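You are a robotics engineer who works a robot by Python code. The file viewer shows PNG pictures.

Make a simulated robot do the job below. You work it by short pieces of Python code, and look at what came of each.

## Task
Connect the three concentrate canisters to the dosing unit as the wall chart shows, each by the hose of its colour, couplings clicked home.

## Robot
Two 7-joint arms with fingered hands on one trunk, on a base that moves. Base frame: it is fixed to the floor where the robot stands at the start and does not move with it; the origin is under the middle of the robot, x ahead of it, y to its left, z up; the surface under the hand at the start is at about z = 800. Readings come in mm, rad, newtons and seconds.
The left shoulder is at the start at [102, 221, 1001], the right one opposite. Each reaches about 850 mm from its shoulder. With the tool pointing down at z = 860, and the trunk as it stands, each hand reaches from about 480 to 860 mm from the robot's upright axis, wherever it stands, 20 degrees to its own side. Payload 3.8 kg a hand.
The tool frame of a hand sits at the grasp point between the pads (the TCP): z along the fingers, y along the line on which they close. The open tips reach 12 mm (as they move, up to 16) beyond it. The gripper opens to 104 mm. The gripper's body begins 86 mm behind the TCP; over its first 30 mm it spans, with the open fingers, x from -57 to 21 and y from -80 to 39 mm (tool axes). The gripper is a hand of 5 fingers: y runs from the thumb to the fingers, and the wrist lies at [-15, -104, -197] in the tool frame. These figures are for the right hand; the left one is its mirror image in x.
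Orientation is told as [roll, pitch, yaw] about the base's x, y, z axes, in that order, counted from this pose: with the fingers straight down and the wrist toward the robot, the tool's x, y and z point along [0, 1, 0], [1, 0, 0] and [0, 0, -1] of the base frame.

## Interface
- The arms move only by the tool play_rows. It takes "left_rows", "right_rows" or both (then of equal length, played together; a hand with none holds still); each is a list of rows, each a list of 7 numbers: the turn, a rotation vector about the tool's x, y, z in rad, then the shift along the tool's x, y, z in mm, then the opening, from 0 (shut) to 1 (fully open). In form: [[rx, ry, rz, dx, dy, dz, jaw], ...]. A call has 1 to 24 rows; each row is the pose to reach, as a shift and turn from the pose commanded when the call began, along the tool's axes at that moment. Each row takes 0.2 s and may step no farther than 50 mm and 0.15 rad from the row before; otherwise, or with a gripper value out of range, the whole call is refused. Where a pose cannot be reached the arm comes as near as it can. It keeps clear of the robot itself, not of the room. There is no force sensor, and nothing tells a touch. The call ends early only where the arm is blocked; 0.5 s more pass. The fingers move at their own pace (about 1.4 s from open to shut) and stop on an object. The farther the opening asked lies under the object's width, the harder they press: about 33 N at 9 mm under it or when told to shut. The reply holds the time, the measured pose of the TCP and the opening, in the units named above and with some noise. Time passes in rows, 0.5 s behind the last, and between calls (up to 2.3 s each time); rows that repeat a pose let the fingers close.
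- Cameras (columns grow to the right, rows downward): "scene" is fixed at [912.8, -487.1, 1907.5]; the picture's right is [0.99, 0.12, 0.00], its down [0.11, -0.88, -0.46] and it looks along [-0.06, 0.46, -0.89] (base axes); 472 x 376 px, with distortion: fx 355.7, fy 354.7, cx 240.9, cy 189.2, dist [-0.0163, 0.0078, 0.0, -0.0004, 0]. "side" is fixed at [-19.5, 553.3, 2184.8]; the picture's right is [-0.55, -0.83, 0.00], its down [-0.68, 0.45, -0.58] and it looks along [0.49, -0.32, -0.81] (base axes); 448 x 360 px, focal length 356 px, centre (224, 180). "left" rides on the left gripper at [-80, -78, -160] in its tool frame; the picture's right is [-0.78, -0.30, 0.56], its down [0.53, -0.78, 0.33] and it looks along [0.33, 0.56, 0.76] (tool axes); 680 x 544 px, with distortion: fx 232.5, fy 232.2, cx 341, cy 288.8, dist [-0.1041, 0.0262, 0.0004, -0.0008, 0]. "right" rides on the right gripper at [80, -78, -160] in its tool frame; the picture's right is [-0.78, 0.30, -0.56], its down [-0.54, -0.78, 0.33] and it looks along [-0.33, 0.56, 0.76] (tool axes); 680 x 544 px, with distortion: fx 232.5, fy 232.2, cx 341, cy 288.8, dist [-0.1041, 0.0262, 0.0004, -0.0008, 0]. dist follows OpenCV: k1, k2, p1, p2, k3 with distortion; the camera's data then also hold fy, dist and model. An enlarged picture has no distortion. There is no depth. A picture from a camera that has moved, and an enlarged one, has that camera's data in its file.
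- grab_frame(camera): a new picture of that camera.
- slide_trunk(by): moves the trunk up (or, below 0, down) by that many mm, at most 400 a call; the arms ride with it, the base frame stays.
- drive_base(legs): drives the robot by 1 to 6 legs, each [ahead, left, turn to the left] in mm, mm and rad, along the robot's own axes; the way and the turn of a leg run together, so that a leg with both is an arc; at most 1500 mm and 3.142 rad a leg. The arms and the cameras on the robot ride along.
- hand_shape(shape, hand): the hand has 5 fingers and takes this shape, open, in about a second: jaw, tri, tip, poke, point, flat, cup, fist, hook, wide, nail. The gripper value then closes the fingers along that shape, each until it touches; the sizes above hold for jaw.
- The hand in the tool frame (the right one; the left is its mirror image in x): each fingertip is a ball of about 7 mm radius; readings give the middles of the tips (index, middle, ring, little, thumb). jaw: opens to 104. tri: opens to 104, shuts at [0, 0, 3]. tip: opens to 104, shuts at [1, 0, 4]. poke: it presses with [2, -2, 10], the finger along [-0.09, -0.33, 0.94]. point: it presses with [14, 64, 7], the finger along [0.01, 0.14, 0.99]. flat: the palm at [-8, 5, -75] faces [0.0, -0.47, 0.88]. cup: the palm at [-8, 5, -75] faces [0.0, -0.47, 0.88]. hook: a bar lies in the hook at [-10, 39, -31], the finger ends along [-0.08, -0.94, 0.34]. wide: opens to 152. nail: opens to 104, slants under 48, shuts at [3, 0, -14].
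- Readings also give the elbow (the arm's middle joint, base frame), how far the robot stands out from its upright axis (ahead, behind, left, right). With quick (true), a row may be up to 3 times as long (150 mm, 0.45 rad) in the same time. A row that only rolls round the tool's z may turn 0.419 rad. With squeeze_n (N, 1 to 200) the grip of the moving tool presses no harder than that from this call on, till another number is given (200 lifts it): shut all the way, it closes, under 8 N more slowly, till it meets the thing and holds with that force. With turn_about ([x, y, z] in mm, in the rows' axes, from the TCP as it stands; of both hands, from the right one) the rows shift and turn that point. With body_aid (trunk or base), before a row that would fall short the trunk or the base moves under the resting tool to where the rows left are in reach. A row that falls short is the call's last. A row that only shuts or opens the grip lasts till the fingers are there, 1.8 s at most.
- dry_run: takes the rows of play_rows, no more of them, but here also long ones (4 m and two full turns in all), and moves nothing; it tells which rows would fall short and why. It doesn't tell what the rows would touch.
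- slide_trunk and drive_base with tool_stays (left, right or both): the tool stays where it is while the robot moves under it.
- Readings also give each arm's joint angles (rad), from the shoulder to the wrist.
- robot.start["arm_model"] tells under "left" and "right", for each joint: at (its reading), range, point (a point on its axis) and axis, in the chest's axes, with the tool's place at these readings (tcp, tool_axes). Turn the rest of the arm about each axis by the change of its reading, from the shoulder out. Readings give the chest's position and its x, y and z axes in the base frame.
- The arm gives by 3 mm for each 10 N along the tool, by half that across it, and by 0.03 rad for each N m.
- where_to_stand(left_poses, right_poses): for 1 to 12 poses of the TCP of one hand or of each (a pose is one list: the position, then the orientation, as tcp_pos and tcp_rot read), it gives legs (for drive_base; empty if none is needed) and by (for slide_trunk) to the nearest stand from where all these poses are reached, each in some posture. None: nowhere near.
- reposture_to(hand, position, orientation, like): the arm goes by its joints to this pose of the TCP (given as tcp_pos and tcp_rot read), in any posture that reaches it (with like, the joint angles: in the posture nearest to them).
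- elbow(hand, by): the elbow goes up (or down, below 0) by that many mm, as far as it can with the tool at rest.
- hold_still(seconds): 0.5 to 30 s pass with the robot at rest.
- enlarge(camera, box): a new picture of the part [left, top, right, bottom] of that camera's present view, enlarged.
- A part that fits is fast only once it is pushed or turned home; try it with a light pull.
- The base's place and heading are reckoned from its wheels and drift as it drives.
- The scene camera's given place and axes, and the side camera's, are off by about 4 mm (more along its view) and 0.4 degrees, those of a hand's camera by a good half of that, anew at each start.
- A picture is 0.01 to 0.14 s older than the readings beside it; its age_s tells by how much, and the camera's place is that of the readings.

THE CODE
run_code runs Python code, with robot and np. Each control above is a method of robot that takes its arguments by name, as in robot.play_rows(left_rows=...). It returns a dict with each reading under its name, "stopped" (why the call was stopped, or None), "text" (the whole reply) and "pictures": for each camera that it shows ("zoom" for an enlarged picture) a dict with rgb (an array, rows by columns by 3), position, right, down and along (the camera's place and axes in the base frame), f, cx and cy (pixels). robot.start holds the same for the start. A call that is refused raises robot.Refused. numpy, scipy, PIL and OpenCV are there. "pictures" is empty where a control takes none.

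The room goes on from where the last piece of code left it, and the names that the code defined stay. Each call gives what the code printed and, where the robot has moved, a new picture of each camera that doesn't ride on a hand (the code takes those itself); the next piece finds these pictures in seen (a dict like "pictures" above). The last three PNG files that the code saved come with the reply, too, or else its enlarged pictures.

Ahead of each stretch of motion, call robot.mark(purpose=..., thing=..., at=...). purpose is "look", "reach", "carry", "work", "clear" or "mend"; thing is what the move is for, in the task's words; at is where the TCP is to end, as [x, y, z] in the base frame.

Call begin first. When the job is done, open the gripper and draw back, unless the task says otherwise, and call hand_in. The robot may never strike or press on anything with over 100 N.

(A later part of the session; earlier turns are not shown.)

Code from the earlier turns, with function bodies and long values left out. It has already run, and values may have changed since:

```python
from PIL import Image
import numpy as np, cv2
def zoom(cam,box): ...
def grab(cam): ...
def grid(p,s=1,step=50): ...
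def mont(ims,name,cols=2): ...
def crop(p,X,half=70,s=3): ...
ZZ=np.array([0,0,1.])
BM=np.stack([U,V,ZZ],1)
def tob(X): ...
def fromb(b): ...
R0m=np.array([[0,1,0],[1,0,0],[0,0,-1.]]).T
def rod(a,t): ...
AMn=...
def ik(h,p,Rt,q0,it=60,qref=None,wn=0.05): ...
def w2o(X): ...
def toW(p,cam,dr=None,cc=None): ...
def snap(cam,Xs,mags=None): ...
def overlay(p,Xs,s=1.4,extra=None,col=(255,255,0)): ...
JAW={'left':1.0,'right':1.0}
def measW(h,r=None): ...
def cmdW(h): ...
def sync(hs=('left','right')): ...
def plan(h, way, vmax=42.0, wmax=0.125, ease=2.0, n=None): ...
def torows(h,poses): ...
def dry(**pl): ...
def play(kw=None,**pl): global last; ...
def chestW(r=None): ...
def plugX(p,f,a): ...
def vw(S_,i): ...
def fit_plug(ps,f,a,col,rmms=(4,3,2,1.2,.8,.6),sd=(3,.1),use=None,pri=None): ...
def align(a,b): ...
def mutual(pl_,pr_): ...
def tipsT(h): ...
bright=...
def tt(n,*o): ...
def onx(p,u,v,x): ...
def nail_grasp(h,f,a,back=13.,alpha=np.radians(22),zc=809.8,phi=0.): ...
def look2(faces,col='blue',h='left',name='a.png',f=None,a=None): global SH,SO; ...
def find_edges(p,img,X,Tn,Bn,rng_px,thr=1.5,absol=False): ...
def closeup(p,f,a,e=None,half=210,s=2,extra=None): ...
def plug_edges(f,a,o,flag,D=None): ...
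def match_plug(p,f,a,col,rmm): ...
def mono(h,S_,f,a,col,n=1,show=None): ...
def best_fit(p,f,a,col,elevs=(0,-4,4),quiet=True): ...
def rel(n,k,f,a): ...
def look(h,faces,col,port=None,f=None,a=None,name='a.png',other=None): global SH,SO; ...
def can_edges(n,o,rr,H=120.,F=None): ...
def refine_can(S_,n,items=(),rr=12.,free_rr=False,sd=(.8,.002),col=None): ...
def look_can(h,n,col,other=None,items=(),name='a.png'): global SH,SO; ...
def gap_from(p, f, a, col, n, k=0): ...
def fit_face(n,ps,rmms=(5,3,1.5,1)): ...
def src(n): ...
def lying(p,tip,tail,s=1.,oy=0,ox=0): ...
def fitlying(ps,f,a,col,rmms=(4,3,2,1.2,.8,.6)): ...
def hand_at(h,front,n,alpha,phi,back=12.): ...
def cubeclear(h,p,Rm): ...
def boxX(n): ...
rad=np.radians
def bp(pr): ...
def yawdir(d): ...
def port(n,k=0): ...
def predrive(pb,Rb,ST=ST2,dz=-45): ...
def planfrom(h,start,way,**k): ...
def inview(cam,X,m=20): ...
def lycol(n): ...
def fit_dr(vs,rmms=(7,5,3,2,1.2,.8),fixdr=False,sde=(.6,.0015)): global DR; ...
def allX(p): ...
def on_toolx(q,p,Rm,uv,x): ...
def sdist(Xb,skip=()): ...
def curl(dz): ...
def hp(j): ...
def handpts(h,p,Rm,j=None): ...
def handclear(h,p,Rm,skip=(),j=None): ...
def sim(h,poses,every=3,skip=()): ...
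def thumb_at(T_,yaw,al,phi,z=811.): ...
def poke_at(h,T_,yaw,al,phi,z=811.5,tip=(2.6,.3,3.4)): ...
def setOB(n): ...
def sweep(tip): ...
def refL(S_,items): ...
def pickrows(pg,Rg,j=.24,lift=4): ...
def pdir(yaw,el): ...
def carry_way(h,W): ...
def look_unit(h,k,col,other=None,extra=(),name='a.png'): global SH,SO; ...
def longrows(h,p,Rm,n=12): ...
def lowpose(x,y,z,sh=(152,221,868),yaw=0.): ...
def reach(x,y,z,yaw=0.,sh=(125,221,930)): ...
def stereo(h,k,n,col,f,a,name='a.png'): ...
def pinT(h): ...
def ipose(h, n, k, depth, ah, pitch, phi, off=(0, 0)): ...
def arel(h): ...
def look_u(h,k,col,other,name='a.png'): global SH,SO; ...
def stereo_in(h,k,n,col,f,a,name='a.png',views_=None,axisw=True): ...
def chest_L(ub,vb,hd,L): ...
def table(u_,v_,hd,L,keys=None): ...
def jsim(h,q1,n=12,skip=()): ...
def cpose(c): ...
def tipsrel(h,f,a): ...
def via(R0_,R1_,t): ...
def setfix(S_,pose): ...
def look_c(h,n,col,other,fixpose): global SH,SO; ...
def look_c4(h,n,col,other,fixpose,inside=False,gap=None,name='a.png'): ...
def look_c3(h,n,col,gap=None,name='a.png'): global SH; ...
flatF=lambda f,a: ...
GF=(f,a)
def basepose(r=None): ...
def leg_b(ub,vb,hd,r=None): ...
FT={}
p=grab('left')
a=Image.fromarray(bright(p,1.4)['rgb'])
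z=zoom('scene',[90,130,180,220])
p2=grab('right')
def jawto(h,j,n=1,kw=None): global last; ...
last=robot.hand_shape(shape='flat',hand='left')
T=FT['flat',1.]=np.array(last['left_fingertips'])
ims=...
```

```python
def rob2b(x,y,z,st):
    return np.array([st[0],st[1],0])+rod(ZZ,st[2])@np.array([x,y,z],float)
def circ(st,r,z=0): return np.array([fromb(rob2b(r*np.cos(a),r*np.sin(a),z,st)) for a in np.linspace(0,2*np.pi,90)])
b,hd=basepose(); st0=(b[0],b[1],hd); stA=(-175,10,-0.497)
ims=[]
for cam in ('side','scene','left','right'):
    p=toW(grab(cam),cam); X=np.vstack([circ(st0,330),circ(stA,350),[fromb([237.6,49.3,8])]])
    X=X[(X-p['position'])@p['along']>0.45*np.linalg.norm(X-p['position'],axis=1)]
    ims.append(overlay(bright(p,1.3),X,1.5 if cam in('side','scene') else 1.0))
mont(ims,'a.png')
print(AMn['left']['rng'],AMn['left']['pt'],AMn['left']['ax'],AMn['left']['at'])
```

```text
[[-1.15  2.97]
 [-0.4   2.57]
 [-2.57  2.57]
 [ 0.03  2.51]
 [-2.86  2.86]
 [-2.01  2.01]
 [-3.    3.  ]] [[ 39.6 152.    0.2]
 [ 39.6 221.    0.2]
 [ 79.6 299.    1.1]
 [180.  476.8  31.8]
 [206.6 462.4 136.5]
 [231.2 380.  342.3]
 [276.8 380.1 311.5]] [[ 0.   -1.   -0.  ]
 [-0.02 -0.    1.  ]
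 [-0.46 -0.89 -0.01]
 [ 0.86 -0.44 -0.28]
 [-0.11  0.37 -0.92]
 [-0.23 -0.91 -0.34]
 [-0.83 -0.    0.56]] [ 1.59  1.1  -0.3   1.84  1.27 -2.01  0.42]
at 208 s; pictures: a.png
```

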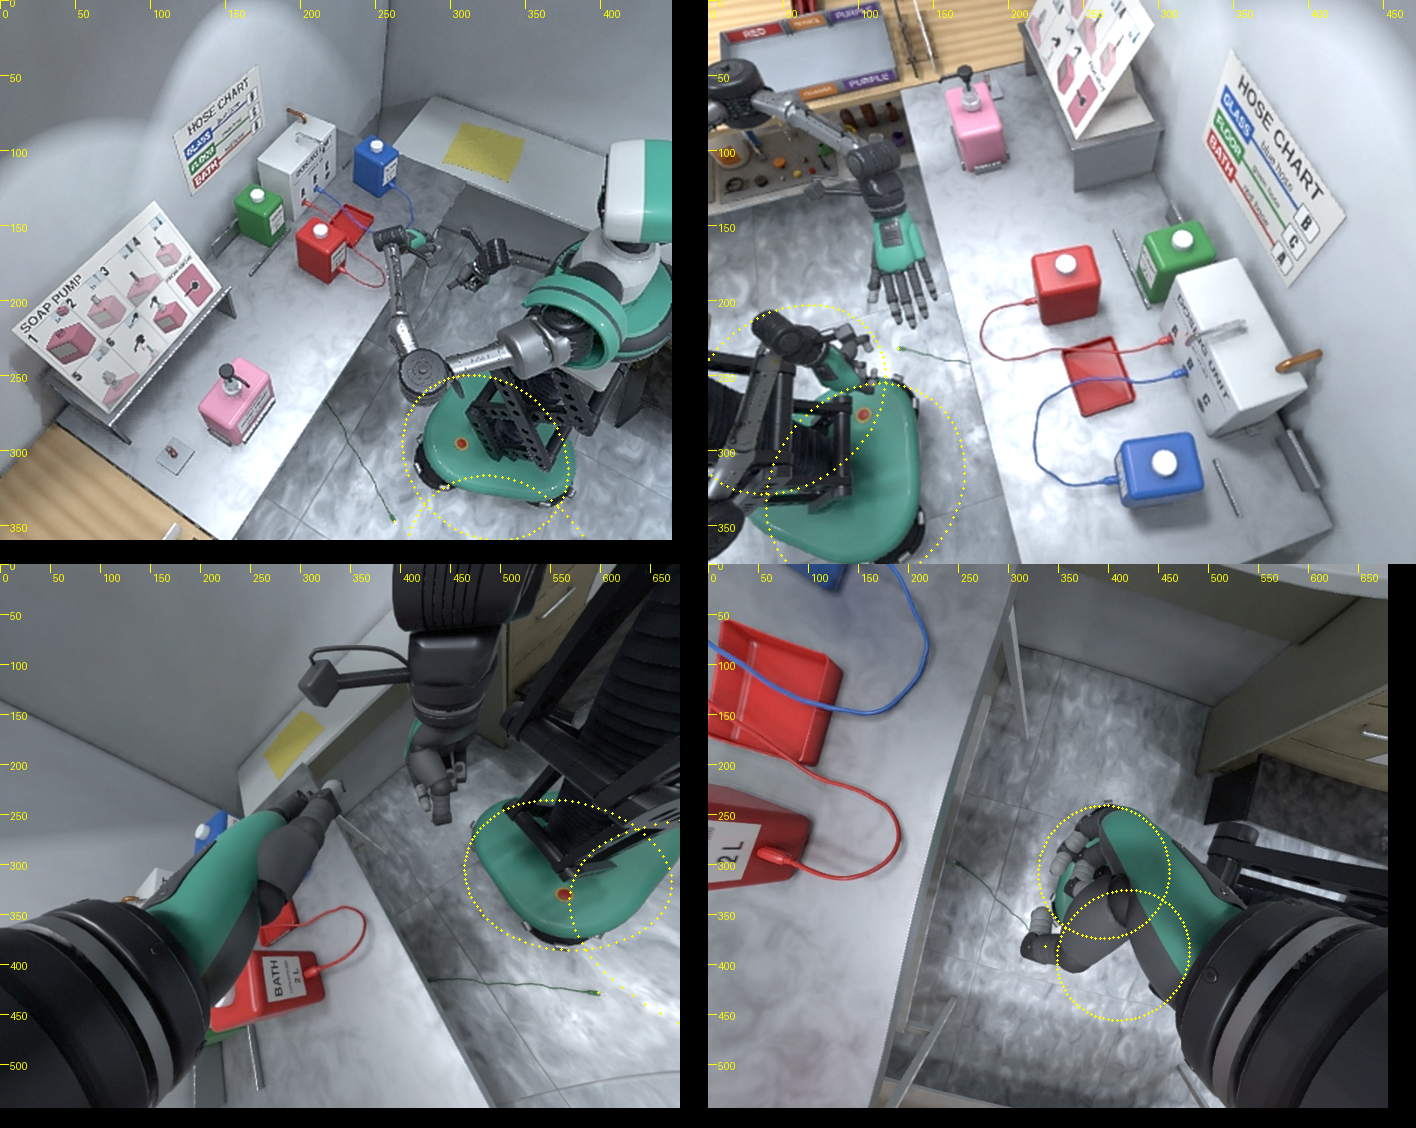

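```python
S=snap('side',[fromb([248,44,8])]); S2=snap('scene',[fromb([248,44,8])])
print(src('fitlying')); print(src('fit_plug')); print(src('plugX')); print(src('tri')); print(tob(GF[0]),tob(GF[1]))
ims=[closeup(vw(s,0),GF[0],GF[1],half=70,s=5) for s in (S,S2)]
mont(ims,'a.png')
hdA=np.radians(-28.5); sc=tob(GF[0]-12*GF[1]); bA=sc-rod(ZZ,hdA)@np.array([290,312,0]); print(bA)
lg=leg_b(bA[0],bA[1],hdA); print(lg)
robot.mark(purpose='mend',thing='green hose on the floor',at=[float(x) for x in w2o(fromb(rob2b(420,133,1055,(bA[0],bA[1],hdA))))])
last=robot.drive_base(legs=[lg]); sync(); print(last['text']); print(basepose())
```

```text
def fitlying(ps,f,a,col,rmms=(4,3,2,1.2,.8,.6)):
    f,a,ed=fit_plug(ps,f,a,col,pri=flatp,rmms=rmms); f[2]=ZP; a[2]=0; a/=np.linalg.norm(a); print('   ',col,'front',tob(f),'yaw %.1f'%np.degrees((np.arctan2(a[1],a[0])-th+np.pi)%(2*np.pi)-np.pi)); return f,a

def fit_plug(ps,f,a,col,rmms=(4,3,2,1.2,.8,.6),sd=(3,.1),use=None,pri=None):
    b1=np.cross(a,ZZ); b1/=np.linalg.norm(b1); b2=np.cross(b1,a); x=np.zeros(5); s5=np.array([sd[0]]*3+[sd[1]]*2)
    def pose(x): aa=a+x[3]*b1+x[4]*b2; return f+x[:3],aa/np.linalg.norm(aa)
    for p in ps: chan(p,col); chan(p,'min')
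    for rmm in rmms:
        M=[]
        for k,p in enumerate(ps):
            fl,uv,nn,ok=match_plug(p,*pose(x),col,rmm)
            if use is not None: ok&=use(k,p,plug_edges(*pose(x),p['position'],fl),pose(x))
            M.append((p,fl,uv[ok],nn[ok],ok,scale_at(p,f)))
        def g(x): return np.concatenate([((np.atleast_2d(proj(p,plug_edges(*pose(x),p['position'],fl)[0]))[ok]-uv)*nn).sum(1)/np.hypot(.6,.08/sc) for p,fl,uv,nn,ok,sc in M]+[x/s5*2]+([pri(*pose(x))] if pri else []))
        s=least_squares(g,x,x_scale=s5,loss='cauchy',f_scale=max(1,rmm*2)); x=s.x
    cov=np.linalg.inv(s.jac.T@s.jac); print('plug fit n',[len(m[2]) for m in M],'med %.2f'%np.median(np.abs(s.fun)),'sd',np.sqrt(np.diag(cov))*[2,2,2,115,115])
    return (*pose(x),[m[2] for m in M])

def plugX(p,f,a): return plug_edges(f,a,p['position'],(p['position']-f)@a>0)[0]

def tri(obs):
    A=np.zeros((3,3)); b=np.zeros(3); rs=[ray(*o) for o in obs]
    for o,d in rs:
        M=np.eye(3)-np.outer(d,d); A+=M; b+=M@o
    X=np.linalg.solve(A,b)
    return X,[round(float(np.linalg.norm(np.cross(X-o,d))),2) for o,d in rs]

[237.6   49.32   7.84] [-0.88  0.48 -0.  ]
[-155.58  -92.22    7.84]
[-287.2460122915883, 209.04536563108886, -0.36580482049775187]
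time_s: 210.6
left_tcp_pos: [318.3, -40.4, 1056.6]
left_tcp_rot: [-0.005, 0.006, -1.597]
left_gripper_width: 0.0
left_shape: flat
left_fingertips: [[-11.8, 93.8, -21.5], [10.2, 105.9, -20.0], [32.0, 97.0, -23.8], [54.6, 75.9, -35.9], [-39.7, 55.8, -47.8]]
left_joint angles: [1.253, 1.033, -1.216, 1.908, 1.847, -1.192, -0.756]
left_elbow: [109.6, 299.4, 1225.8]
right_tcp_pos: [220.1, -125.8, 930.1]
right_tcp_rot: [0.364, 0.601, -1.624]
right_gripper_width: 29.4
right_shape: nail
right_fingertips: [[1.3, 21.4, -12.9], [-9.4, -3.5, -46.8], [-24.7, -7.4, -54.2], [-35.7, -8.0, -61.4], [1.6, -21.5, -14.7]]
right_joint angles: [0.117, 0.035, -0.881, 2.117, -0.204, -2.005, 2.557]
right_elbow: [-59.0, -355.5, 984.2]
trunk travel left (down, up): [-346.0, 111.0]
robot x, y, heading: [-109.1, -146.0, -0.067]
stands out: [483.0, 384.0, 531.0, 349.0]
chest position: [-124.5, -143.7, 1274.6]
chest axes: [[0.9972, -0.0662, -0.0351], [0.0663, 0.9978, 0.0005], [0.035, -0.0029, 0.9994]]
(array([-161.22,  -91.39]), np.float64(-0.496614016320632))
at 211 s; pictures: scene, side, a.png
```

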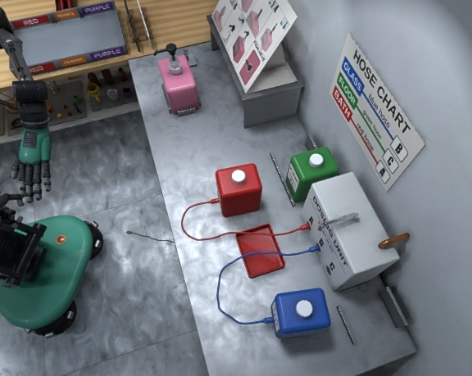

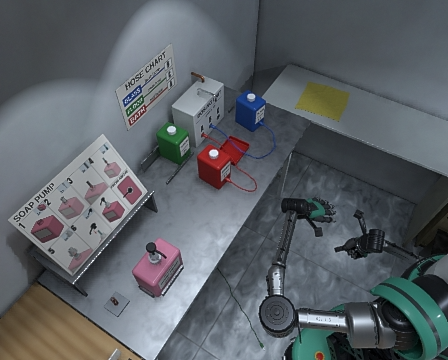

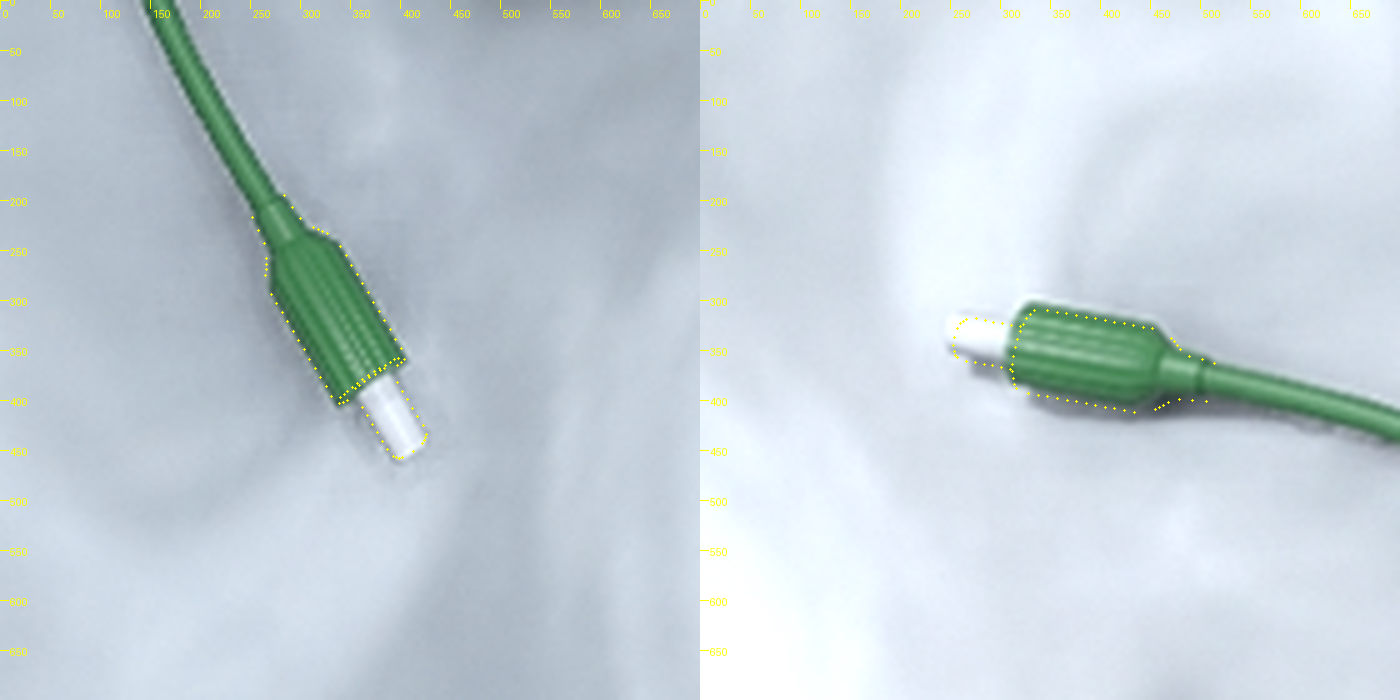

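```python
FT['flat',1.]=np.array(last['left_fingertips']); WR=np.array([15,-104,-197.])
def scis_frame(I,M,roll_less=0.,slant=0.):
    e1=(M-I)/np.linalg.norm(M-I); mid=(I+M)/2; d=mid-WR; d-=e1*(d@e1); d/=np.linalg.norm(d); n=np.cross(e1,d)
    if n[2]<0: n=-n
    return mid,e1,d,n
def scis_pose(c,a,roll_less=0.,slant=0.,T=None):
    # c: wanted middle between the two tips (world); a: nose direction (palm side)
    T=FT['flat',1.] if T is None else T
    mid,e1,d,n=scis_frame(T[0],T[1]); Ft=np.stack([n,d,np.cross(n,d)],1); Fw=np.stack([a,-ZZ,np.cross(a,-ZZ)],1); Rm=Fw@Ft.T
    s=np.sign((Rm@e1)@np.cross(a,ZZ))
    Rm=rod(np.cross(a,ZZ),slant)@rod(a,s*roll_less)@Rm
    return c-Rm@mid,Rm
def torob(X,r=None):
    b,hd=basepose(r); return (tob(X)-[b[0],b[1],0])@rod(ZZ,hd)
def fromrob(x,r=None):
    b,hd=basepose(r); return fromb(np.array([b[0],b[1],0])+rod(ZZ,hd)@np.array(x,float))
b,hd=basepose(); cb,cab=chest_L(b[0],b[1],hd,0); cp0,ca0=fromb(cb),BM@cab
print('chest',torob(cp0),'shoulder',torob(cp0+ca0@AMn['left']['pt'][1]))
SC=GF[0]-12*GF[1]; print('sleeve',torob(SC))
for rl in (0,rad(5),rad(-5)):
    p,Rm=scis_pose(SC,GF[1],rl); print('roll less',rl,'wrist',torob(p+Rm@WR),'tips',[torob(p+Rm@t) for t in FT['flat',1.]],'cam',torob(p+Rm@[-80,-78,-160]))
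    seen_=[]
    rng=np.random.default_rng(0)
    for k in range(25):
        lo,hi=AMn['left']['rng'].T; q0=rng.uniform(lo,hi); q0[3]=.6
        q,e,ps=ik('left',ca0.T@(p-cp0),ca0.T@Rm,q0,it=100)
        if e<6: print('  e%.1f'%e,q,'elbow',torob(cp0+ca0@ps[3]).round(),'w5',torob(cp0+ca0@ps[5]).round(),'w6',torob(cp0+ca0@ps[6]).round())
```

```text
chest [119.29   0.   888.16] shoulder [153.34 221.   867.94]
sleeve [295.6  313.73   7.84]
roll less 0 wrist [295.53 218.98 260.61] tips [array([295.59, 301.15,   7.84]), array([295.61, 326.31,   7.84]), array([286.69, 340.87,  24.49]), array([276.15, 349.78,  54.69]), array([299.6 , 256.9 ,  38.49])] cam [311.52 150.58 182.27]
  e0.6 [ 0.67  0.02 -0.27  0.19  2.78  0.65 -2.22] elbow [220. 220. 582.] w5 [295. 219. 262.] w6 [283. 237. 211.]
  e0.6 [ 0.85 -0.06  2.52  0.19 -0.06  0.48 -2.15] elbow [220. 220. 582.] w5 [295. 219. 262.] w6 [283. 237. 211.]
  e0.6 [ 0.86 -0.06  2.57  0.19 -0.12  0.48 -2.14] elbow [220. 220. 582.] w5 [295. 219. 262.] w6 [283. 237. 211.]
  e0.6 [ 0.81 -0.1   1.93  0.19 -2.52 -0.5   0.88] elbow [220. 220. 582.] w5 [295. 219. 262.] w6 [283. 237. 211.]
  e0.7 [ 0.68 -0.05  0.43  0.19 -1.   -0.62  0.84] elbow [220. 220. 582.] w5 [295. 219. 262.] w6 [283. 237. 211.]
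  e0.6 [ 0.74  0.09 -1.28  0.19 -2.61  0.65 -2.08] elbow [220. 220. 582.] w5 [295. 219. 262.] w6 [283. 237. 211.]
  e0.6 [ 0.67  0.02 -0.24  0.19  2.76  0.65 -2.23] elbow [220. 220. 582.] w5 [295. 219. 262.] w6 [283. 237. 211.]
  e0.7 [ 0.83  0.08 -2.25  0.19  1.43 -0.58  1.14] elbow [220. 220. 582.] w5 [295. 219. 262.] w6 [283. 237. 211.]
  e0.7 [ 0.72  0.08 -1.    0.19  0.28 -0.66  1.02] elbow [220. 220. 582.] w5 [295. 219. 262.] w6 [283. 237. 211.]
  e0.6 [ 0.81 -0.1   2.    0.19  0.53  0.49 -2.25] elbow [220. 220. 582.] w5 [295. 219. 262.] w6 [283. 237. 211.]
  e0.7 [ 0.67  0.03 -0.31  0.19 -0.32 -0.66  0.92] elbow [220. 220. 582.] w5 [295. 219. 262.] w6 [283. 237. 211.]
  e0.7 [ 0.84  0.07 -2.37  0.19  1.55 -0.57  1.14] elbow [220. 220. 582.] w5 [295. 219. 262.] w6 [283. 237. 211.]
  e0.6 [ 0.67  0.01 -0.09  0.19  2.62  0.65 -2.25] elbow [220. 220. 582.] w5 [295. 219. 262.] w6 [283. 237. 211.]
  e0.6 [ 0.84 -0.08  2.29  0.19  0.2   0.48 -2.2 ] elbow [220. 220. 582.] w5 [295. 219. 262.] w6 [283. 237. 211.]
  e0.6 [ 0.85 -0.06  2.51  0.19 -0.06  0.48 -2.15] elbow [220. 220. 582.] w5 [295. 219. 262.] w6 [283. 237. 211.]
  e0.7 [ 0.68 -0.06  0.55  0.19 -1.11 -0.61  0.83] elbow [220. 220. 582.] w5 [295. 219. 262.] w6 [283. 237. 211.]
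roll less 0.08726646259971647 wrist [295.54 241.37 267.9 ] tips [array([295.59, 301.2 ,   8.94]), array([295.61, 326.26,   6.74]), array([286.69, 342.22,  22.06]), array([276.16, 353.72,  51.37]), array([299.6 , 259.79,  43.33])] cam [311.53 166.41 195.82]
  e0.0 [ 0.98  0.17 -2.56  0.48  1.62 -0.45  1.25] elbow [255. 256. 595.] w5 [295. 241. 268.] w6 [283. 255. 217.]
  e0.0 [ 0.98 -0.11  2.55  0.48  0.2   0.29 -2.45] elbow [256. 206. 593.] w5 [295. 241. 268.] w6 [283. 255. 217.]
  e0.0 [ 0.97 -0.12  2.49  0.48  0.29  0.29 -2.5 ] elbow [254. 204. 593.] w5 [295. 241. 268.] w6 [283. 255. 217.]
  e0.0 [ 0.97 -0.13  2.45  0.48 -2.78 -0.29  0.62] elbow [253. 202. 593.] w5 [295. 241. 268.] w6 [283. 255. 217.]
  e0.0 [ 0.56 -0.1   0.57  0.47 -0.79 -0.64  0.45] elbow [185. 207. 576.] w5 [295. 241. 268.] w6 [283. 255. 217.]
  e0.0 [ 0.7   0.27 -1.26  0.48 -2.56  0.68 -2.11] elbow [208. 273. 584.] w5 [296. 241. 268.] w6 [283. 255. 217.]
  e0.0 [ 0.52  0.03  0.02  0.48  2.78  0.71 -2.53] elbow [177. 230. 576.] w5 [295. 241. 268.] w6 [283. 255. 217.]
  e0.0 [ 0.95  0.21 -2.38  0.48  1.45 -0.49  1.25] elbow [250. 262. 594.] w5 [295. 241. 268.] w6 [283. 255. 217.]
  e0.0 [ 0.63  0.24 -0.97  0.47  0.36 -0.71  0.94] elbow [196. 267. 581.] w5 [295. 241. 268.] w6 [283. 255. 217.]
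  e0.0 [ 0.91 -0.18  2.13  0.48  0.86  0.33 -2.72] elbow [243. 193. 590.] w5 [295. 241. 268.] w6 [283. 255. 217.]
  e0.0 [ 0.53  0.1  -0.27  0.47 -0.15 -0.73  0.71] elbow [179. 243. 576.] w5 [295. 241. 268.] w6 [283. 255. 217.]
  e0.0 [ 0.97  0.19 -2.48  0.48  1.55 -0.46  1.25] elbow [253. 258. 594.] w5 [295. 241. 268.] w6 [283. 255. 217.]
  e0.0 [ 0.52  0.05 -0.05  0.48  2.83  0.72 -2.5 ] elbow [178. 233. 576.] w5 [295. 241. 268.] w6 [283. 255. 217.]
  e0.0 [ 0.96 -0.14  2.41  0.48  0.44  0.3  -2.56] elbow [252. 201. 592.] w5 [295. 241. 268.] w6 [283. 255. 217.]
  e0.0 [ 0.85 -0.21  1.9   0.48 -1.99 -0.38  0.35] elbow [234. 189. 588.] w5 [295. 241. 268.] w6 [283. 255. 217.]
  e0.0 [ 0.57 -0.12  0.64  0.47 -0.85 -0.63  0.43] elbow [186. 204. 577.] w5 [295. 241. 268.] w6 [283. 255. 217.]
roll less -0.08726646259971647 wrist [295.52 197.31 251.38] tips [array([295.59, 301.2 ,   6.74]), array([295.61, 326.26,   8.94]), array([286.69, 339.32,  26.79]), array([276.15, 345.56,  57.65]), array([299.6 , 254.44,  33.42])] cam [311.51 136.   167.39]
at 211 s; pictures: none, as the robot has not moved
```

```python
b,hd=basepose(); RZr=BM@rod(ZZ,hd)
pP,RP=scis_pose(SC,GF[1],rad(4))
midT=(FT['flat',1.][0]+FT['flat',1.][1])/2
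pL1=fromrob([420,330,600])-RP@midT
RR1=RZr@rod(ZZ,rad(-45))@R0m; pR1=fromrob([440,-220,800])
def simq(h,poses,cp,ca,q,every=3):
    lo,hi=AMn[h]['rng'].T
    for i,(p,Rm,j) in enumerate(poses):
        q,e,ps=ik(h,ca.T@(p-cp),ca.T@Rm,np.array(q,float),it=30)
        if i%every==0 or i==len(poses)-1 or e>1: print(h,i,torob(p).round(),'e%.1f'%e,q,'lim%.2f'%np.minimum(q-lo,hi-q).min(),'elb',torob(cp+ca@ps[3]).round(),'wr',torob(cp+ca@ps[5]).round())
    return q
pl0,Rl0=cmdW('left'); pr0,Rr0=cmdW('right')
ll=plan('left',[((pl0+pL1)/2+RZr@[45,20,0],via(Rl0,RP,.5),1.),(pL1,RP,1.)],n=18)
rr=plan('right',[((pr0+pR1)/2+RZr@[40,0,0],via(Rr0,RR1,.5),.28),(pR1,RR1,.28)],n=18)
cp,ca=chestW()
qL=simq('left',ll,cp,ca,last['left_joint angles']); qR=simq('right',rr,cp,ca,last['right_joint angles'])
print([mutual(a,b_)[0] for a,b_ in zip(ll,rr)])
for L in (260,170,80,0):
    cb,cab=chest_L(b[0],b[1],hd,L); 
    qL=simq('left',[(pL1-(346-L)*ZZ,RP,1)],fromb(cb),BM@cab,qL); qR=simq('right',[(pR1-(346-L)*ZZ,RR1,1)],fromb(cb),BM@cab,qR)
r=dry(left=ll,right=rr)
```

```text
left 0 [ 421.  138. 1050.] e0.0 [ 1.25  1.04 -1.22  1.91  1.83 -1.19 -0.73] lim0.61 elb [ 189.  460. 1223.] wr [ 431.  239. 1249.]
left 3 [433. 175. 981.] e0.0 [ 1.21  1.05 -1.33  1.86  1.61 -1.11 -0.43] lim0.65 elb [ 183.  462. 1214.] wr [ 433.  249. 1192.]
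left 6 [433. 211. 905.] e0.0 [ 1.15  1.01 -1.44  1.78  1.37 -1.08 -0.06] lim0.74 elb [ 187.  455. 1199.] wr [ 435.  251. 1125.]
left 9 [421. 240. 829.] e0.0 [ 1.08  0.93 -1.53  1.64  1.18 -1.1   0.31] lim0.87 elb [ 196.  439. 1175.] wr [ 434.  249. 1052.]
left 12 [396. 264. 753.] e0.0 [ 0.98  0.81 -1.59  1.43  1.07 -1.14  0.64] lim0.86 elb [ 205.  413. 1143.] wr [432. 247. 973.]
left 15 [358. 283. 677.] e0.0 [ 0.87  0.65 -1.62  1.12  1.07 -1.17  0.9 ] lim0.84 elb [ 208.  375. 1103.] wr [425. 250. 888.]
left 17 [343. 287. 652.] e0.0 [ 0.82  0.58 -1.62  0.99  1.08 -1.17  0.97] lim0.83 elb [ 207.  357. 1088.] wr [420. 253. 859.]
right 0 [331.  38. 928.] e0.0 [ 0.13  0.04 -0.87  2.11 -0.19 -2.01  2.54] lim0.00 elb [  70. -209.  983.] wr [ 248.   23. 1135.]
right 3 [371.  -7. 906.] e0.0 [ 0.21  0.15 -0.79  2.04 -0.09 -1.96  2.34] lim0.04 elb [  96. -241.  989.] wr [ 292.   -9. 1115.]
right 6 [405. -57. 882.] e0.0 [ 0.29  0.27 -0.76  1.96 -0.02 -1.89  2.14] lim0.12 elb [ 116. -277. 1000.] wr [ 329.  -43. 1092.]
right 9 [ 431. -104.  857.] e0.0 [ 0.34  0.38 -0.77  1.87  0.03 -1.79  1.96] lim0.21 elb [ 129. -308. 1013.] wr [ 355.  -74. 1066.]
right 12 [ 443. -153.  833.] e0.0 [ 0.36  0.49 -0.8   1.82  0.04 -1.69  1.8 ] lim0.32 elb [ 130. -339. 1026.] wr [ 365. -108. 1038.]
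right 15 [ 442. -203.  808.] e0.0 [ 0.35  0.61 -0.85  1.79  0.02 -1.57  1.67] lim0.44 elb [ 122. -370. 1040.] wr [ 360. -144. 1008.]
right 17 [ 440. -220.  800.] e0.0 [ 0.35  0.65 -0.87  1.79  0.01 -1.52  1.64] lim0.48 elb [ 118. -380. 1045.] wr [ 356. -157.  997.]
[87, 101, 108, 121, 139, 162, 180, 179, 180, 182, 187, 195, 207, 222, 241, 263, 281, 288]
left 0 [343. 287. 566.] e0.0 [ 0.87  0.64 -1.61  1.1   1.05 -1.18  1.02] lim0.82 elb [ 215.  372. 1002.] wr [420. 253. 773.]
right 0 [ 440. -220.  714.] e0.0 [ 0.37  0.67 -0.85  1.85 -0.01 -1.55  1.64] lim0.46 elb [ 123. -386.  955.] wr [ 356. -157.  911.]
left 0 [343. 287. 476.] e0.0 [ 0.95  0.74 -1.6   1.29  0.99 -1.21  1.11] lim0.80 elb [228. 397. 909.] wr [420. 253. 683.]
right 0 [ 440. -220.  624.] e0.0 [ 0.39  0.71 -0.82  1.97 -0.04 -1.6   1.66] lim0.41 elb [ 132. -396.  856.] wr [ 356. -157.  821.]
left 0 [343. 287. 386.] e0.0 [ 1.04  0.87 -1.57  1.51  0.92 -1.25  1.21] lim0.75 elb [244. 425. 811.] wr [420. 253. 593.]
right 0 [ 440. -220.  534.] e0.0 [ 0.42  0.77 -0.77  2.14 -0.08 -1.66  1.67] lim0.34 elb [ 145. -409.  753.] wr [ 356. -157.  731.]
left 0 [343. 287. 306.] e0.0 [ 1.14  1.01 -1.52  1.74  0.86 -1.31  1.29] lim0.70 elb [258. 452. 719.] wr [420. 253. 513.]
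right 0 [ 440. -220.  454.] e0.0 [ 0.46  0.82 -0.72  2.32 -0.12 -1.74  1.68] lim0.19 elb [ 159. -421.  653.] wr [ 356. -157.  651.]
dry: [18, 18] every row is in reach
left fingertips at the last pose, as now bent (base frame): [[331.0, 144.0, 600.0], [332.0, 168.0, 598.0], [325.0, 184.0, 614.0], [315.0, 196.0, 643.0], [331.0, 100.0, 633.0]]
right fingertips at the last pose, as now bent (base frame): [[330.0, -410.0, 813.0], [305.0, -397.0, 847.0], [291.0, -406.0, 855.0], [282.0, -412.0, 862.0], [301.0, -377.0, 815.0]]
at 211 s; pictures: scene, side
```

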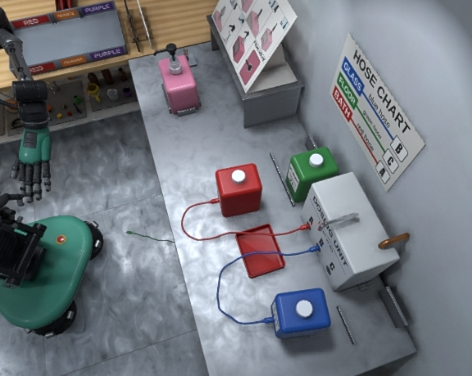

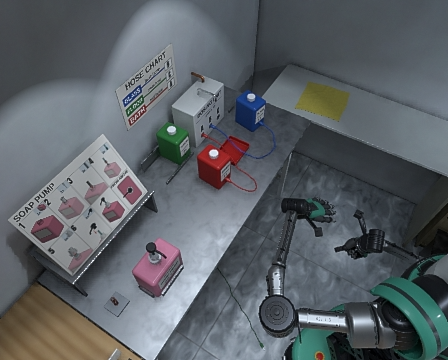

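```python
robot.mark(purpose='mend',thing='green hose on the floor',at=[float(x) for x in w2o(pL1-346*ZZ)])
r=play(left=ll,right=rr)
if not r['stopped']:
    last=robot.slide_trunk(by=-346); sync(); print(last['text'])
    cp,ca=chestW(); print('chest',torob(cp),'shoulder',torob(cp+ca@AMn['left']['pt'][1]),'pitch',np.arcsin(-ca[2,0]))
    for h in('left','right'): print(h,torob(measW(h)[0]))
```

```text
left t 214.7 bench [277.45  -1.1  649.77] err [-0.05  1.06 -2.14] rot err mrad [ 0.78 -2.22 -2.62] w 0.0 q [0.801, 0.569, -1.581, 0.976, 1.056, -1.18, 0.958] elbow [ 185.66  125.54 1083.87]
right t 214.7 bench [ 120.24 -494.78  797.87] err [-0.57 -0.33 -2.13] rot err mrad [ 0.68  1.24 -5.6 ] w 29.4 q [0.347, 0.654, -0.867, 1.777, 0.01, -1.518, 1.641] elbow [-237.94 -479.73 1047.67]
chest [-125.9, -141.6, 1275.7] [0.9973, -0.0659, -0.0337] ["left joints allow a turn about the tool's z of: [1.047, -0.698]", "right joints allow a turn about the tool's z of: [2.618, -1.396]"]
time_s: 219.4
left_tcp_pos: [251.2, 117.2, 306.0]
left_tcp_rot: [0.454, 0.719, 0.55]
left_gripper_width: 0.0
left_shape: flat
left_fingertips: [[-11.7, 94.2, -21.4], [10.2, 105.9, -20.0], [32.0, 97.0, -23.8], [54.6, 75.9, -35.9], [-39.7, 55.8, -47.8]]
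left_joint angles: [0.625, 0.88, -0.867, 1.749, 0.609, -1.503, 1.079]
left_elbow: [112.4, 274.3, 667.7]
right_tcp_pos: [314.6, -394.7, 455.1]
right_tcp_rot: [-0.002, 0.004, -0.85]
right_gripper_width: 29.4
right_shape: nail
right_fingertips: [[1.3, 21.4, -12.9], [-9.4, -3.5, -46.8], [-24.7, -7.4, -54.2], [-35.7, -8.0, -61.4], [1.6, -21.5, -14.7]]
right_joint angles: [0.124, 0.37, -0.356, 2.33, -0.442, -1.602, 1.222]
right_elbow: [-61.3, -468.4, 605.9]
trunk travel left (down, up): [0.0, 456.0]
robot x, y, heading: [-109.1, -146.1, -0.067]
stands out: [488.0, 384.0, 511.0, 381.0]
chest position: [12.9, -152.3, 889.8]
chest axes: [[0.8568, -0.0566, -0.5126], [0.0659, 0.9978, 0.0], [0.5115, -0.0338, 0.8586]]
chest [122.14   1.98 889.67] shoulder [156.01 223.01 869.54] pitch 0.5382101510992694
left [341.86 286.83 305.87]
right [ 439.39 -219.68  454.97]
at 219 s; pictures: scene, side
```

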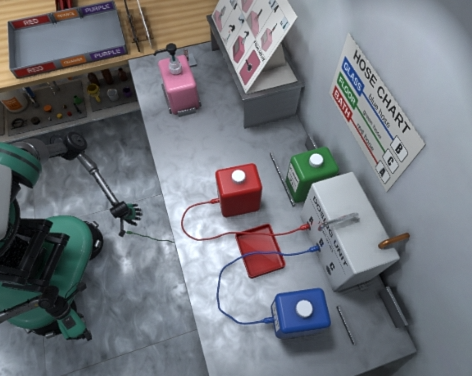

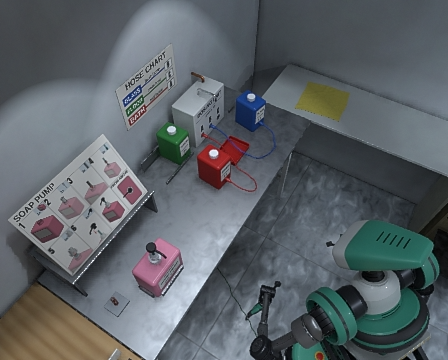

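```python
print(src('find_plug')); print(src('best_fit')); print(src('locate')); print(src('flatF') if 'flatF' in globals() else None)
SL=snap('left',[SC]); p=vw(SL,0)
mont([overlay(bright(vw(SL,-1),1.4),[SC],1),closeup(p,GF[0],GF[1],half=160,s=2)],'a.png')
for rl,dz in ((4,40),(4,0),(2,0),(0,0),(4,-3)):
    pP,RP=scis_pose(SC+(dz-.5)*ZZ,GF[1],rad(rl))
    ll=plan('left',[(pP+90*ZZ+RZr@[20,0,0],RP,1.),(pP,RP,1.)],n=10); print(rl,dz); r=dry(left=ll)
```

```text
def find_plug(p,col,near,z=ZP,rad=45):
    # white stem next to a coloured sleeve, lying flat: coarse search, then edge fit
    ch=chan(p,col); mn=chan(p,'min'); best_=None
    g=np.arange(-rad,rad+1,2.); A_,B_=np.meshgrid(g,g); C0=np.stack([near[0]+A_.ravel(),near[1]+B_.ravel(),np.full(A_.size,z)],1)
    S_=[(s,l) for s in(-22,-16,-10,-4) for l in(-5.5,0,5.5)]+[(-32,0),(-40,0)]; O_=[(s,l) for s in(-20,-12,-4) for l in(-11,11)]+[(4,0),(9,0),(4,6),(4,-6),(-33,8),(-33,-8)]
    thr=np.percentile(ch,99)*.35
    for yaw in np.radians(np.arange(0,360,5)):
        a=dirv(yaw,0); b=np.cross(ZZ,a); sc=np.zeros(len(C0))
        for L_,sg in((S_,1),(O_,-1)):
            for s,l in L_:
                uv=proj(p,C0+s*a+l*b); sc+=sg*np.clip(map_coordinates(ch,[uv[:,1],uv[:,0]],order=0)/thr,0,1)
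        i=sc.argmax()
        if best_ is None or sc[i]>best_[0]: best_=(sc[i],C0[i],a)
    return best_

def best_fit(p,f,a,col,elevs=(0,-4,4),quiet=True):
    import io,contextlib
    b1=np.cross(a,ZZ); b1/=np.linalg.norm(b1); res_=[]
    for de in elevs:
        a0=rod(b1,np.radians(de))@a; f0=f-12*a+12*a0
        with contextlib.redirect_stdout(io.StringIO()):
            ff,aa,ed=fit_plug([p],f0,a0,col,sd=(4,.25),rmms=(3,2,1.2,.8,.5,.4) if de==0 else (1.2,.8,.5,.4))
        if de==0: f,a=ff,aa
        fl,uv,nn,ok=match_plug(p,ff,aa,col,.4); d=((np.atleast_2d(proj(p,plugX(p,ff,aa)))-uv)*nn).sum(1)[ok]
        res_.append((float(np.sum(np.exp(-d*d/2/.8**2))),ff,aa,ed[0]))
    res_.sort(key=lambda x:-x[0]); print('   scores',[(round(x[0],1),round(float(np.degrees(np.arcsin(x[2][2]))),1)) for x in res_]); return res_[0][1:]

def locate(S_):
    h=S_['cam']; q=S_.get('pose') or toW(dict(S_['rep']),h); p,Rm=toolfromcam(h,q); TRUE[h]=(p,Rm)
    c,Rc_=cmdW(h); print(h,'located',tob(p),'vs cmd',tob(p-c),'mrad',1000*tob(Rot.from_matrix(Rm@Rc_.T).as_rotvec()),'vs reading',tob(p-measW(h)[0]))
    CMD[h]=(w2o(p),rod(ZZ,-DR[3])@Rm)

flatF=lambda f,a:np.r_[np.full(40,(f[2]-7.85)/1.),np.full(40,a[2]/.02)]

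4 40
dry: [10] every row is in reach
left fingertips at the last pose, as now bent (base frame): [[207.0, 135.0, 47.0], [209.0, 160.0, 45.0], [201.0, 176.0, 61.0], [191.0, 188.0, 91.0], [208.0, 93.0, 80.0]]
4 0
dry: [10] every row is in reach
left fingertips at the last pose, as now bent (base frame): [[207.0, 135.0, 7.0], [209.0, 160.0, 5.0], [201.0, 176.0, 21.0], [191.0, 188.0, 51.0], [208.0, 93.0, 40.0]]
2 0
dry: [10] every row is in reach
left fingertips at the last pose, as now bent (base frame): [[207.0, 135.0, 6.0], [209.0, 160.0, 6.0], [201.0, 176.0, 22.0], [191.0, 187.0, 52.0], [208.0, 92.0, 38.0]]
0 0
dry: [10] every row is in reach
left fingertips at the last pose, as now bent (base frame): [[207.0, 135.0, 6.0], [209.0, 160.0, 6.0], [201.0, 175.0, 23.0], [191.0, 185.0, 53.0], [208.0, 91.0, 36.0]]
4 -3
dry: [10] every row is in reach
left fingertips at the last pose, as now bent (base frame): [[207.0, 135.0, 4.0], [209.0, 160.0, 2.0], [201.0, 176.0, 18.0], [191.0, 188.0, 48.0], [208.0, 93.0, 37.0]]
at 219 s; pictures: scene, side, a.png
```

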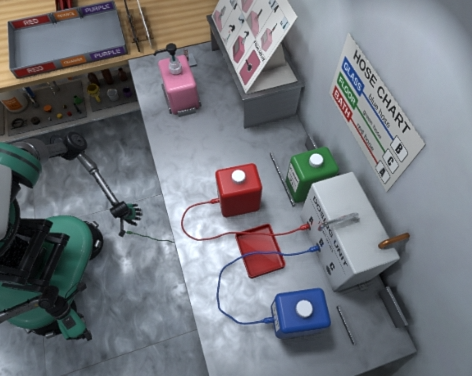

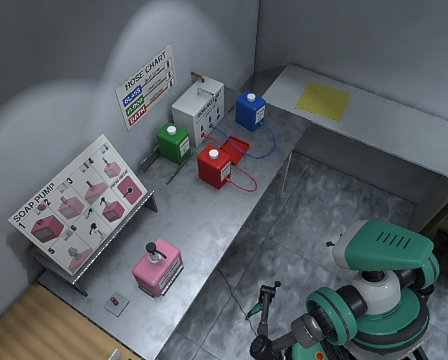

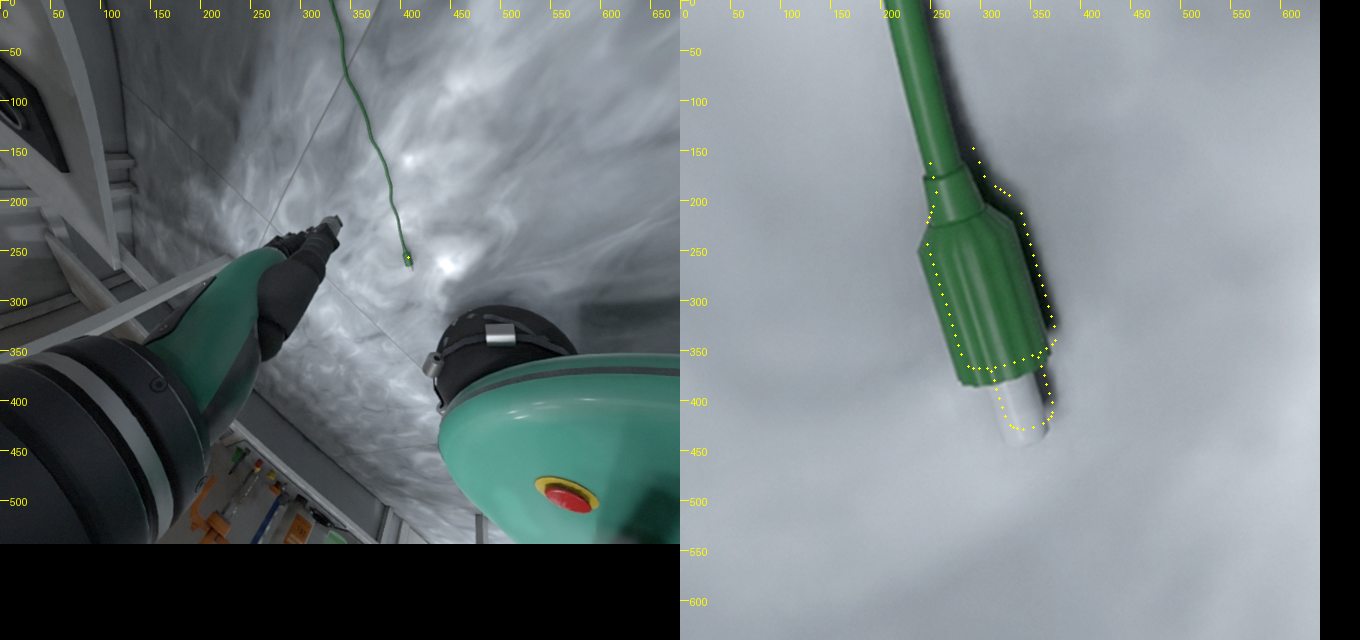

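```python
cp,ca=chestW(); sh=cp+ca@AMn['left']['pt'][1]
for xy in ((295,314),(280,221),(250,280),(260,250),(230,290)):
    for z in (8,20,35):
        p=fromrob([*xy,z]); d=p-sh; d/=np.linalg.norm(d); R_=RZr@R0m; w=R_@(-WR); R_=align(w/np.linalg.norm(w),d)@R_
        ll=plan('left',[(p+100*ZZ+RZr@[30,0,0],R_,1.),(p,R_,1.)],n=10)
        print(xy,z,robot.dry_run(left_rows=torows('left',ll))['text'].split('\n')[0][:200])
f,a,ed=fit_plug([vw(SL,0)],GF[0],GF[1],'green',pri=flatF,sd=(6,.1)); print(tob(f),tob(f-GF[0]),np.degrees(np.arctan2(*tob(a)[1::-1])))
```

```text
(295, 314) 8 left hand would fall short: row 9, 10 (row 9: the arm is stretched; short by 28.0 mm and 0.0 rad; no clear posture reaches the last pose from here; with body_aid the robot looks for a place from which
(295, 314) 20 left hand would fall short: row 9, 10 (row 9: the arm is stretched; short by 16.0 mm and 0.0 rad; no clear posture reaches the last pose from here; with body_aid the robot looks for a place from which
(295, 314) 35 left hand would fall short: row 10 (row 10: the arm is stretched; short by 7.0 mm and 0.0 rad; no clear posture reaches the last pose from here; with body_aid the robot looks for a place from which th
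(280, 221) 8 left hand would fall short: row 9, 10 (row 9: the arm is stretched; short by 19.0 mm and 0.0 rad; no clear posture reaches the last pose from here; with body_aid the robot looks for a place from which
(280, 221) 20 left hand would fall short: row 9, 10 (row 9: the arm is stretched; short by 6.0 mm and 0.0 rad; no clear posture reaches the last pose from here; with body_aid the robot looks for a place from which 
(280, 221) 35 left hand would fall short: row 10 (row 10: the arm would meet the robot's body; short by 12.0 mm and 0.0 rad; no clear posture reaches the last pose from here; with body_aid the robot looks for a pla
(250, 280) 8 left hand would fall short: row 9, 10 (row 9: the arm is stretched; short by 16.0 mm and 0.0 rad; no clear posture reaches the last pose from here; with body_aid the robot looks for a place from which
(250, 280) 20 left hand would fall short: row 9, 10 (row 9: the arm is stretched; short by 5.0 mm and 0.0 rad; no clear posture reaches the last pose from here; with body_aid the robot looks for a place from which 
(250, 280) 35 every row is in reach
(260, 250) 8 left hand would fall short: row 9, 10 (row 9: the arm is stretched; short by 16.0 mm and 0.0 rad; no clear posture reaches the last pose from here; with body_aid the robot looks for a place from which
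(260, 250) 20 left hand would fall short: row 9, 10 (row 9: the arm is stretched; short by 5.0 mm and 0.0 rad; no clear posture reaches the last pose from here; with body_aid the robot looks for a place from which 
(260, 250) 35 every row is in reach
(230, 290) 8 left hand would fall short: row 9, 10 (row 9: the arm is stretched; short by 15.0 mm and 0.0 rad; no clear posture reaches the last pose from here; with body_aid the robot looks for a place from which
(230, 290) 20 left hand would fall short: row 9, 10 (row 9: the arm is stretched; short by 4.0 mm and 0.0 rad; no clear posture reaches the last pose from here; with body_aid the robot looks for a place from which 
(230, 290) 35 every row is in reach
plug fit n [60] med 0.04 sd [0.17 0.18 0.32 0.47 0.35]
[235.88  52.12   7.81] [-1.72  2.79 -0.02] 152.32397134857158
at 219 s; pictures: scene, side
```

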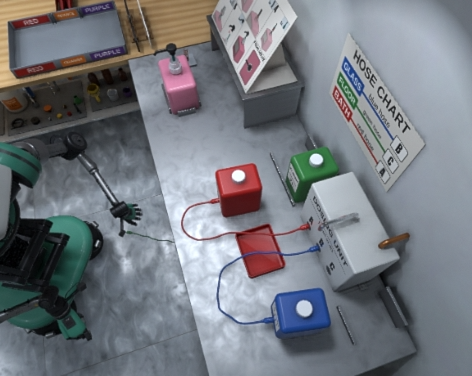

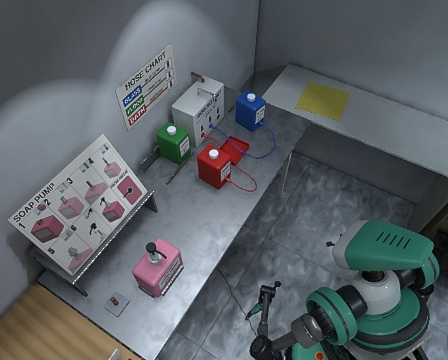

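```python
GL=(f,a); SC=f-15*a
robot.mark(purpose='mend',thing='green hose coupling on the floor',at=[float(x) for x in w2o(scis_pose(SC,a,0.)[0])])
last=robot.hand_shape(shape='cup',hand='left'); JAW['left']=1.; sync(); print(last['left_gripper_width'],last['left_fingertips'])
Tc=(FT['cup',1.]*.4+FT['cup',.75]*.6); midC=(Tc[0]+Tc[1])/2
_,RP=scis_pose(SC,a,rad(1)); fd=RP@((midC-WR)/np.linalg.norm(midC-WR)); print('finger dir',RZr.T@fd)
pH=SC-32*fd-RP@midC
ll=plan('left',[(pH-60*fd+RZr@[10,0,0],via(cmdW('left')[1],RP,.9),.85),(pH,RP,.85)],vmax=32)
r=dry(left=ll)
if 'every row' in r['text']:
    play(left=ll); print(last['left_fingertips'])
```

```text
57.8 [[-19.4, 98.1, -28.4], [9.0, 107.0, -19.7], [37.4, 99.8, -27.3], [63.3, 76.9, -39.1], [-51.3, 44.0, -36.9]]
finger dir [-0.    0.32 -0.95]
dry: [11] every row is in reach
left fingertips at the last pose, as now bent (base frame): [[216.0, 125.0, 38.0], [209.0, 155.0, 38.0], [203.0, 176.0, 58.0], [190.0, 189.0, 90.0], [195.0, 72.0, 66.0]]
left t 223.1 bench [157.7   34.51  88.67] err [ 1.7  -0.66 -0.95] rot err mrad [-2.42 -1.49 -0.96] w 55.5 q [0.555, 0.377, -1.026, 0.836, 0.281, -0.941, 1.15] elbow [136.8   95.24 591.67]
chest [12.9, -152.3, 889.7] [0.8567, -0.0566, -0.5126] ["left joints allow a turn about the tool's z of: [0.698, -0.524]"]
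[[-18.6, 91.7, -20.3], [9.3, 105.0, -17.8], [37.0, 97.6, -23.0], [63.3, 74.3, -36.0], [-53.9, 41.5, -35.1]]
at 223 s; pictures: scene, side
```

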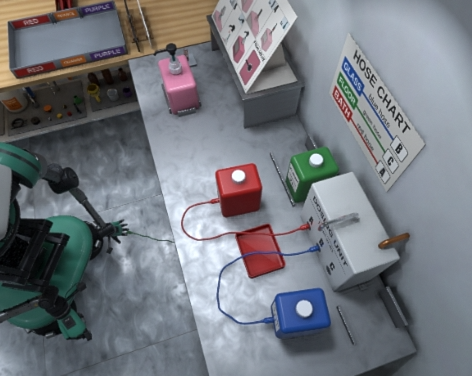

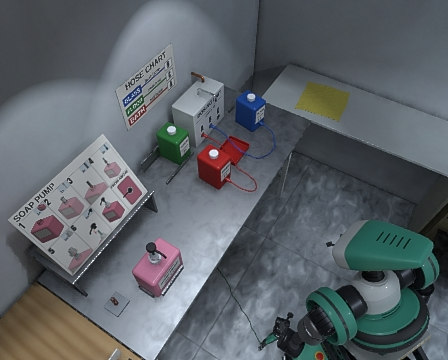

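```python
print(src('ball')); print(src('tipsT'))
def tipsW(h='left'):
    p,Rm=measW(h); return np.array([p+Rm@t for t in np.array(last[h+'_fingertips'])])
def ring(p,c,r=7.,n=24):
    d=c-p['position']; d/=np.linalg.norm(d); e1=np.cross(d,ZZ+.1); e1/=np.linalg.norm(e1); e2=np.cross(d,e1)
    return np.array([c+r*(np.cos(t)*e1+np.sin(t)*e2) for t in np.linspace(0,2*np.pi,n,endpoint=False)])
def floorlook(f,a,name='a.png',cams=('left','scene','side'),over=True):
    Tw=tipsW(); c=(Tw[0]+Tw[1])/4+(f-12*a)/2; Ss={}; ims=[]
    for cam in cams:
        Ss[cam]=snap(cam,[c],[3.5] if cam=='left' else [6]); p=vw(Ss[cam],0)
        q=crop(bright(p,1.5),c,*((170,2) if cam=='left' else (68,5)))
        X=np.vstack([plugX(q,f,a),ring(q,Tw[0]),ring(q,Tw[1])])
        ims.append(overlay(q,X,1) if over else grid(q))
    mont(ims,name); return Ss
Ss=floorlook(*GL)
f2,a2,ed=fit_plug([vw(Ss['left'],0)],*GL,'green',pri=flatF,sd=(4,.1)); print(tob(f2),RZr.T@(f2-GL[0]),np.degrees(np.arctan2(*tob(a2)[1::-1])))
print([torob(t) for t in tipsW()],torob(f2-15*a2))
```

```text
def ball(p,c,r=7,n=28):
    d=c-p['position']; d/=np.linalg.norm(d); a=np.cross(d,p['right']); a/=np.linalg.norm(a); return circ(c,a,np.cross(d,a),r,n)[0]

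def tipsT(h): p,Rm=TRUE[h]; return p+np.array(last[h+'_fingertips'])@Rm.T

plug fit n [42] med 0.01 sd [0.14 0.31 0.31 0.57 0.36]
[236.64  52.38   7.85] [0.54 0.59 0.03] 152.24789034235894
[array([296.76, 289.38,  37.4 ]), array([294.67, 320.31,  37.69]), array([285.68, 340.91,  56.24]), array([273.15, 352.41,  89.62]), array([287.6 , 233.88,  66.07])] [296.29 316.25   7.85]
at 223 s; pictures: a.png
```

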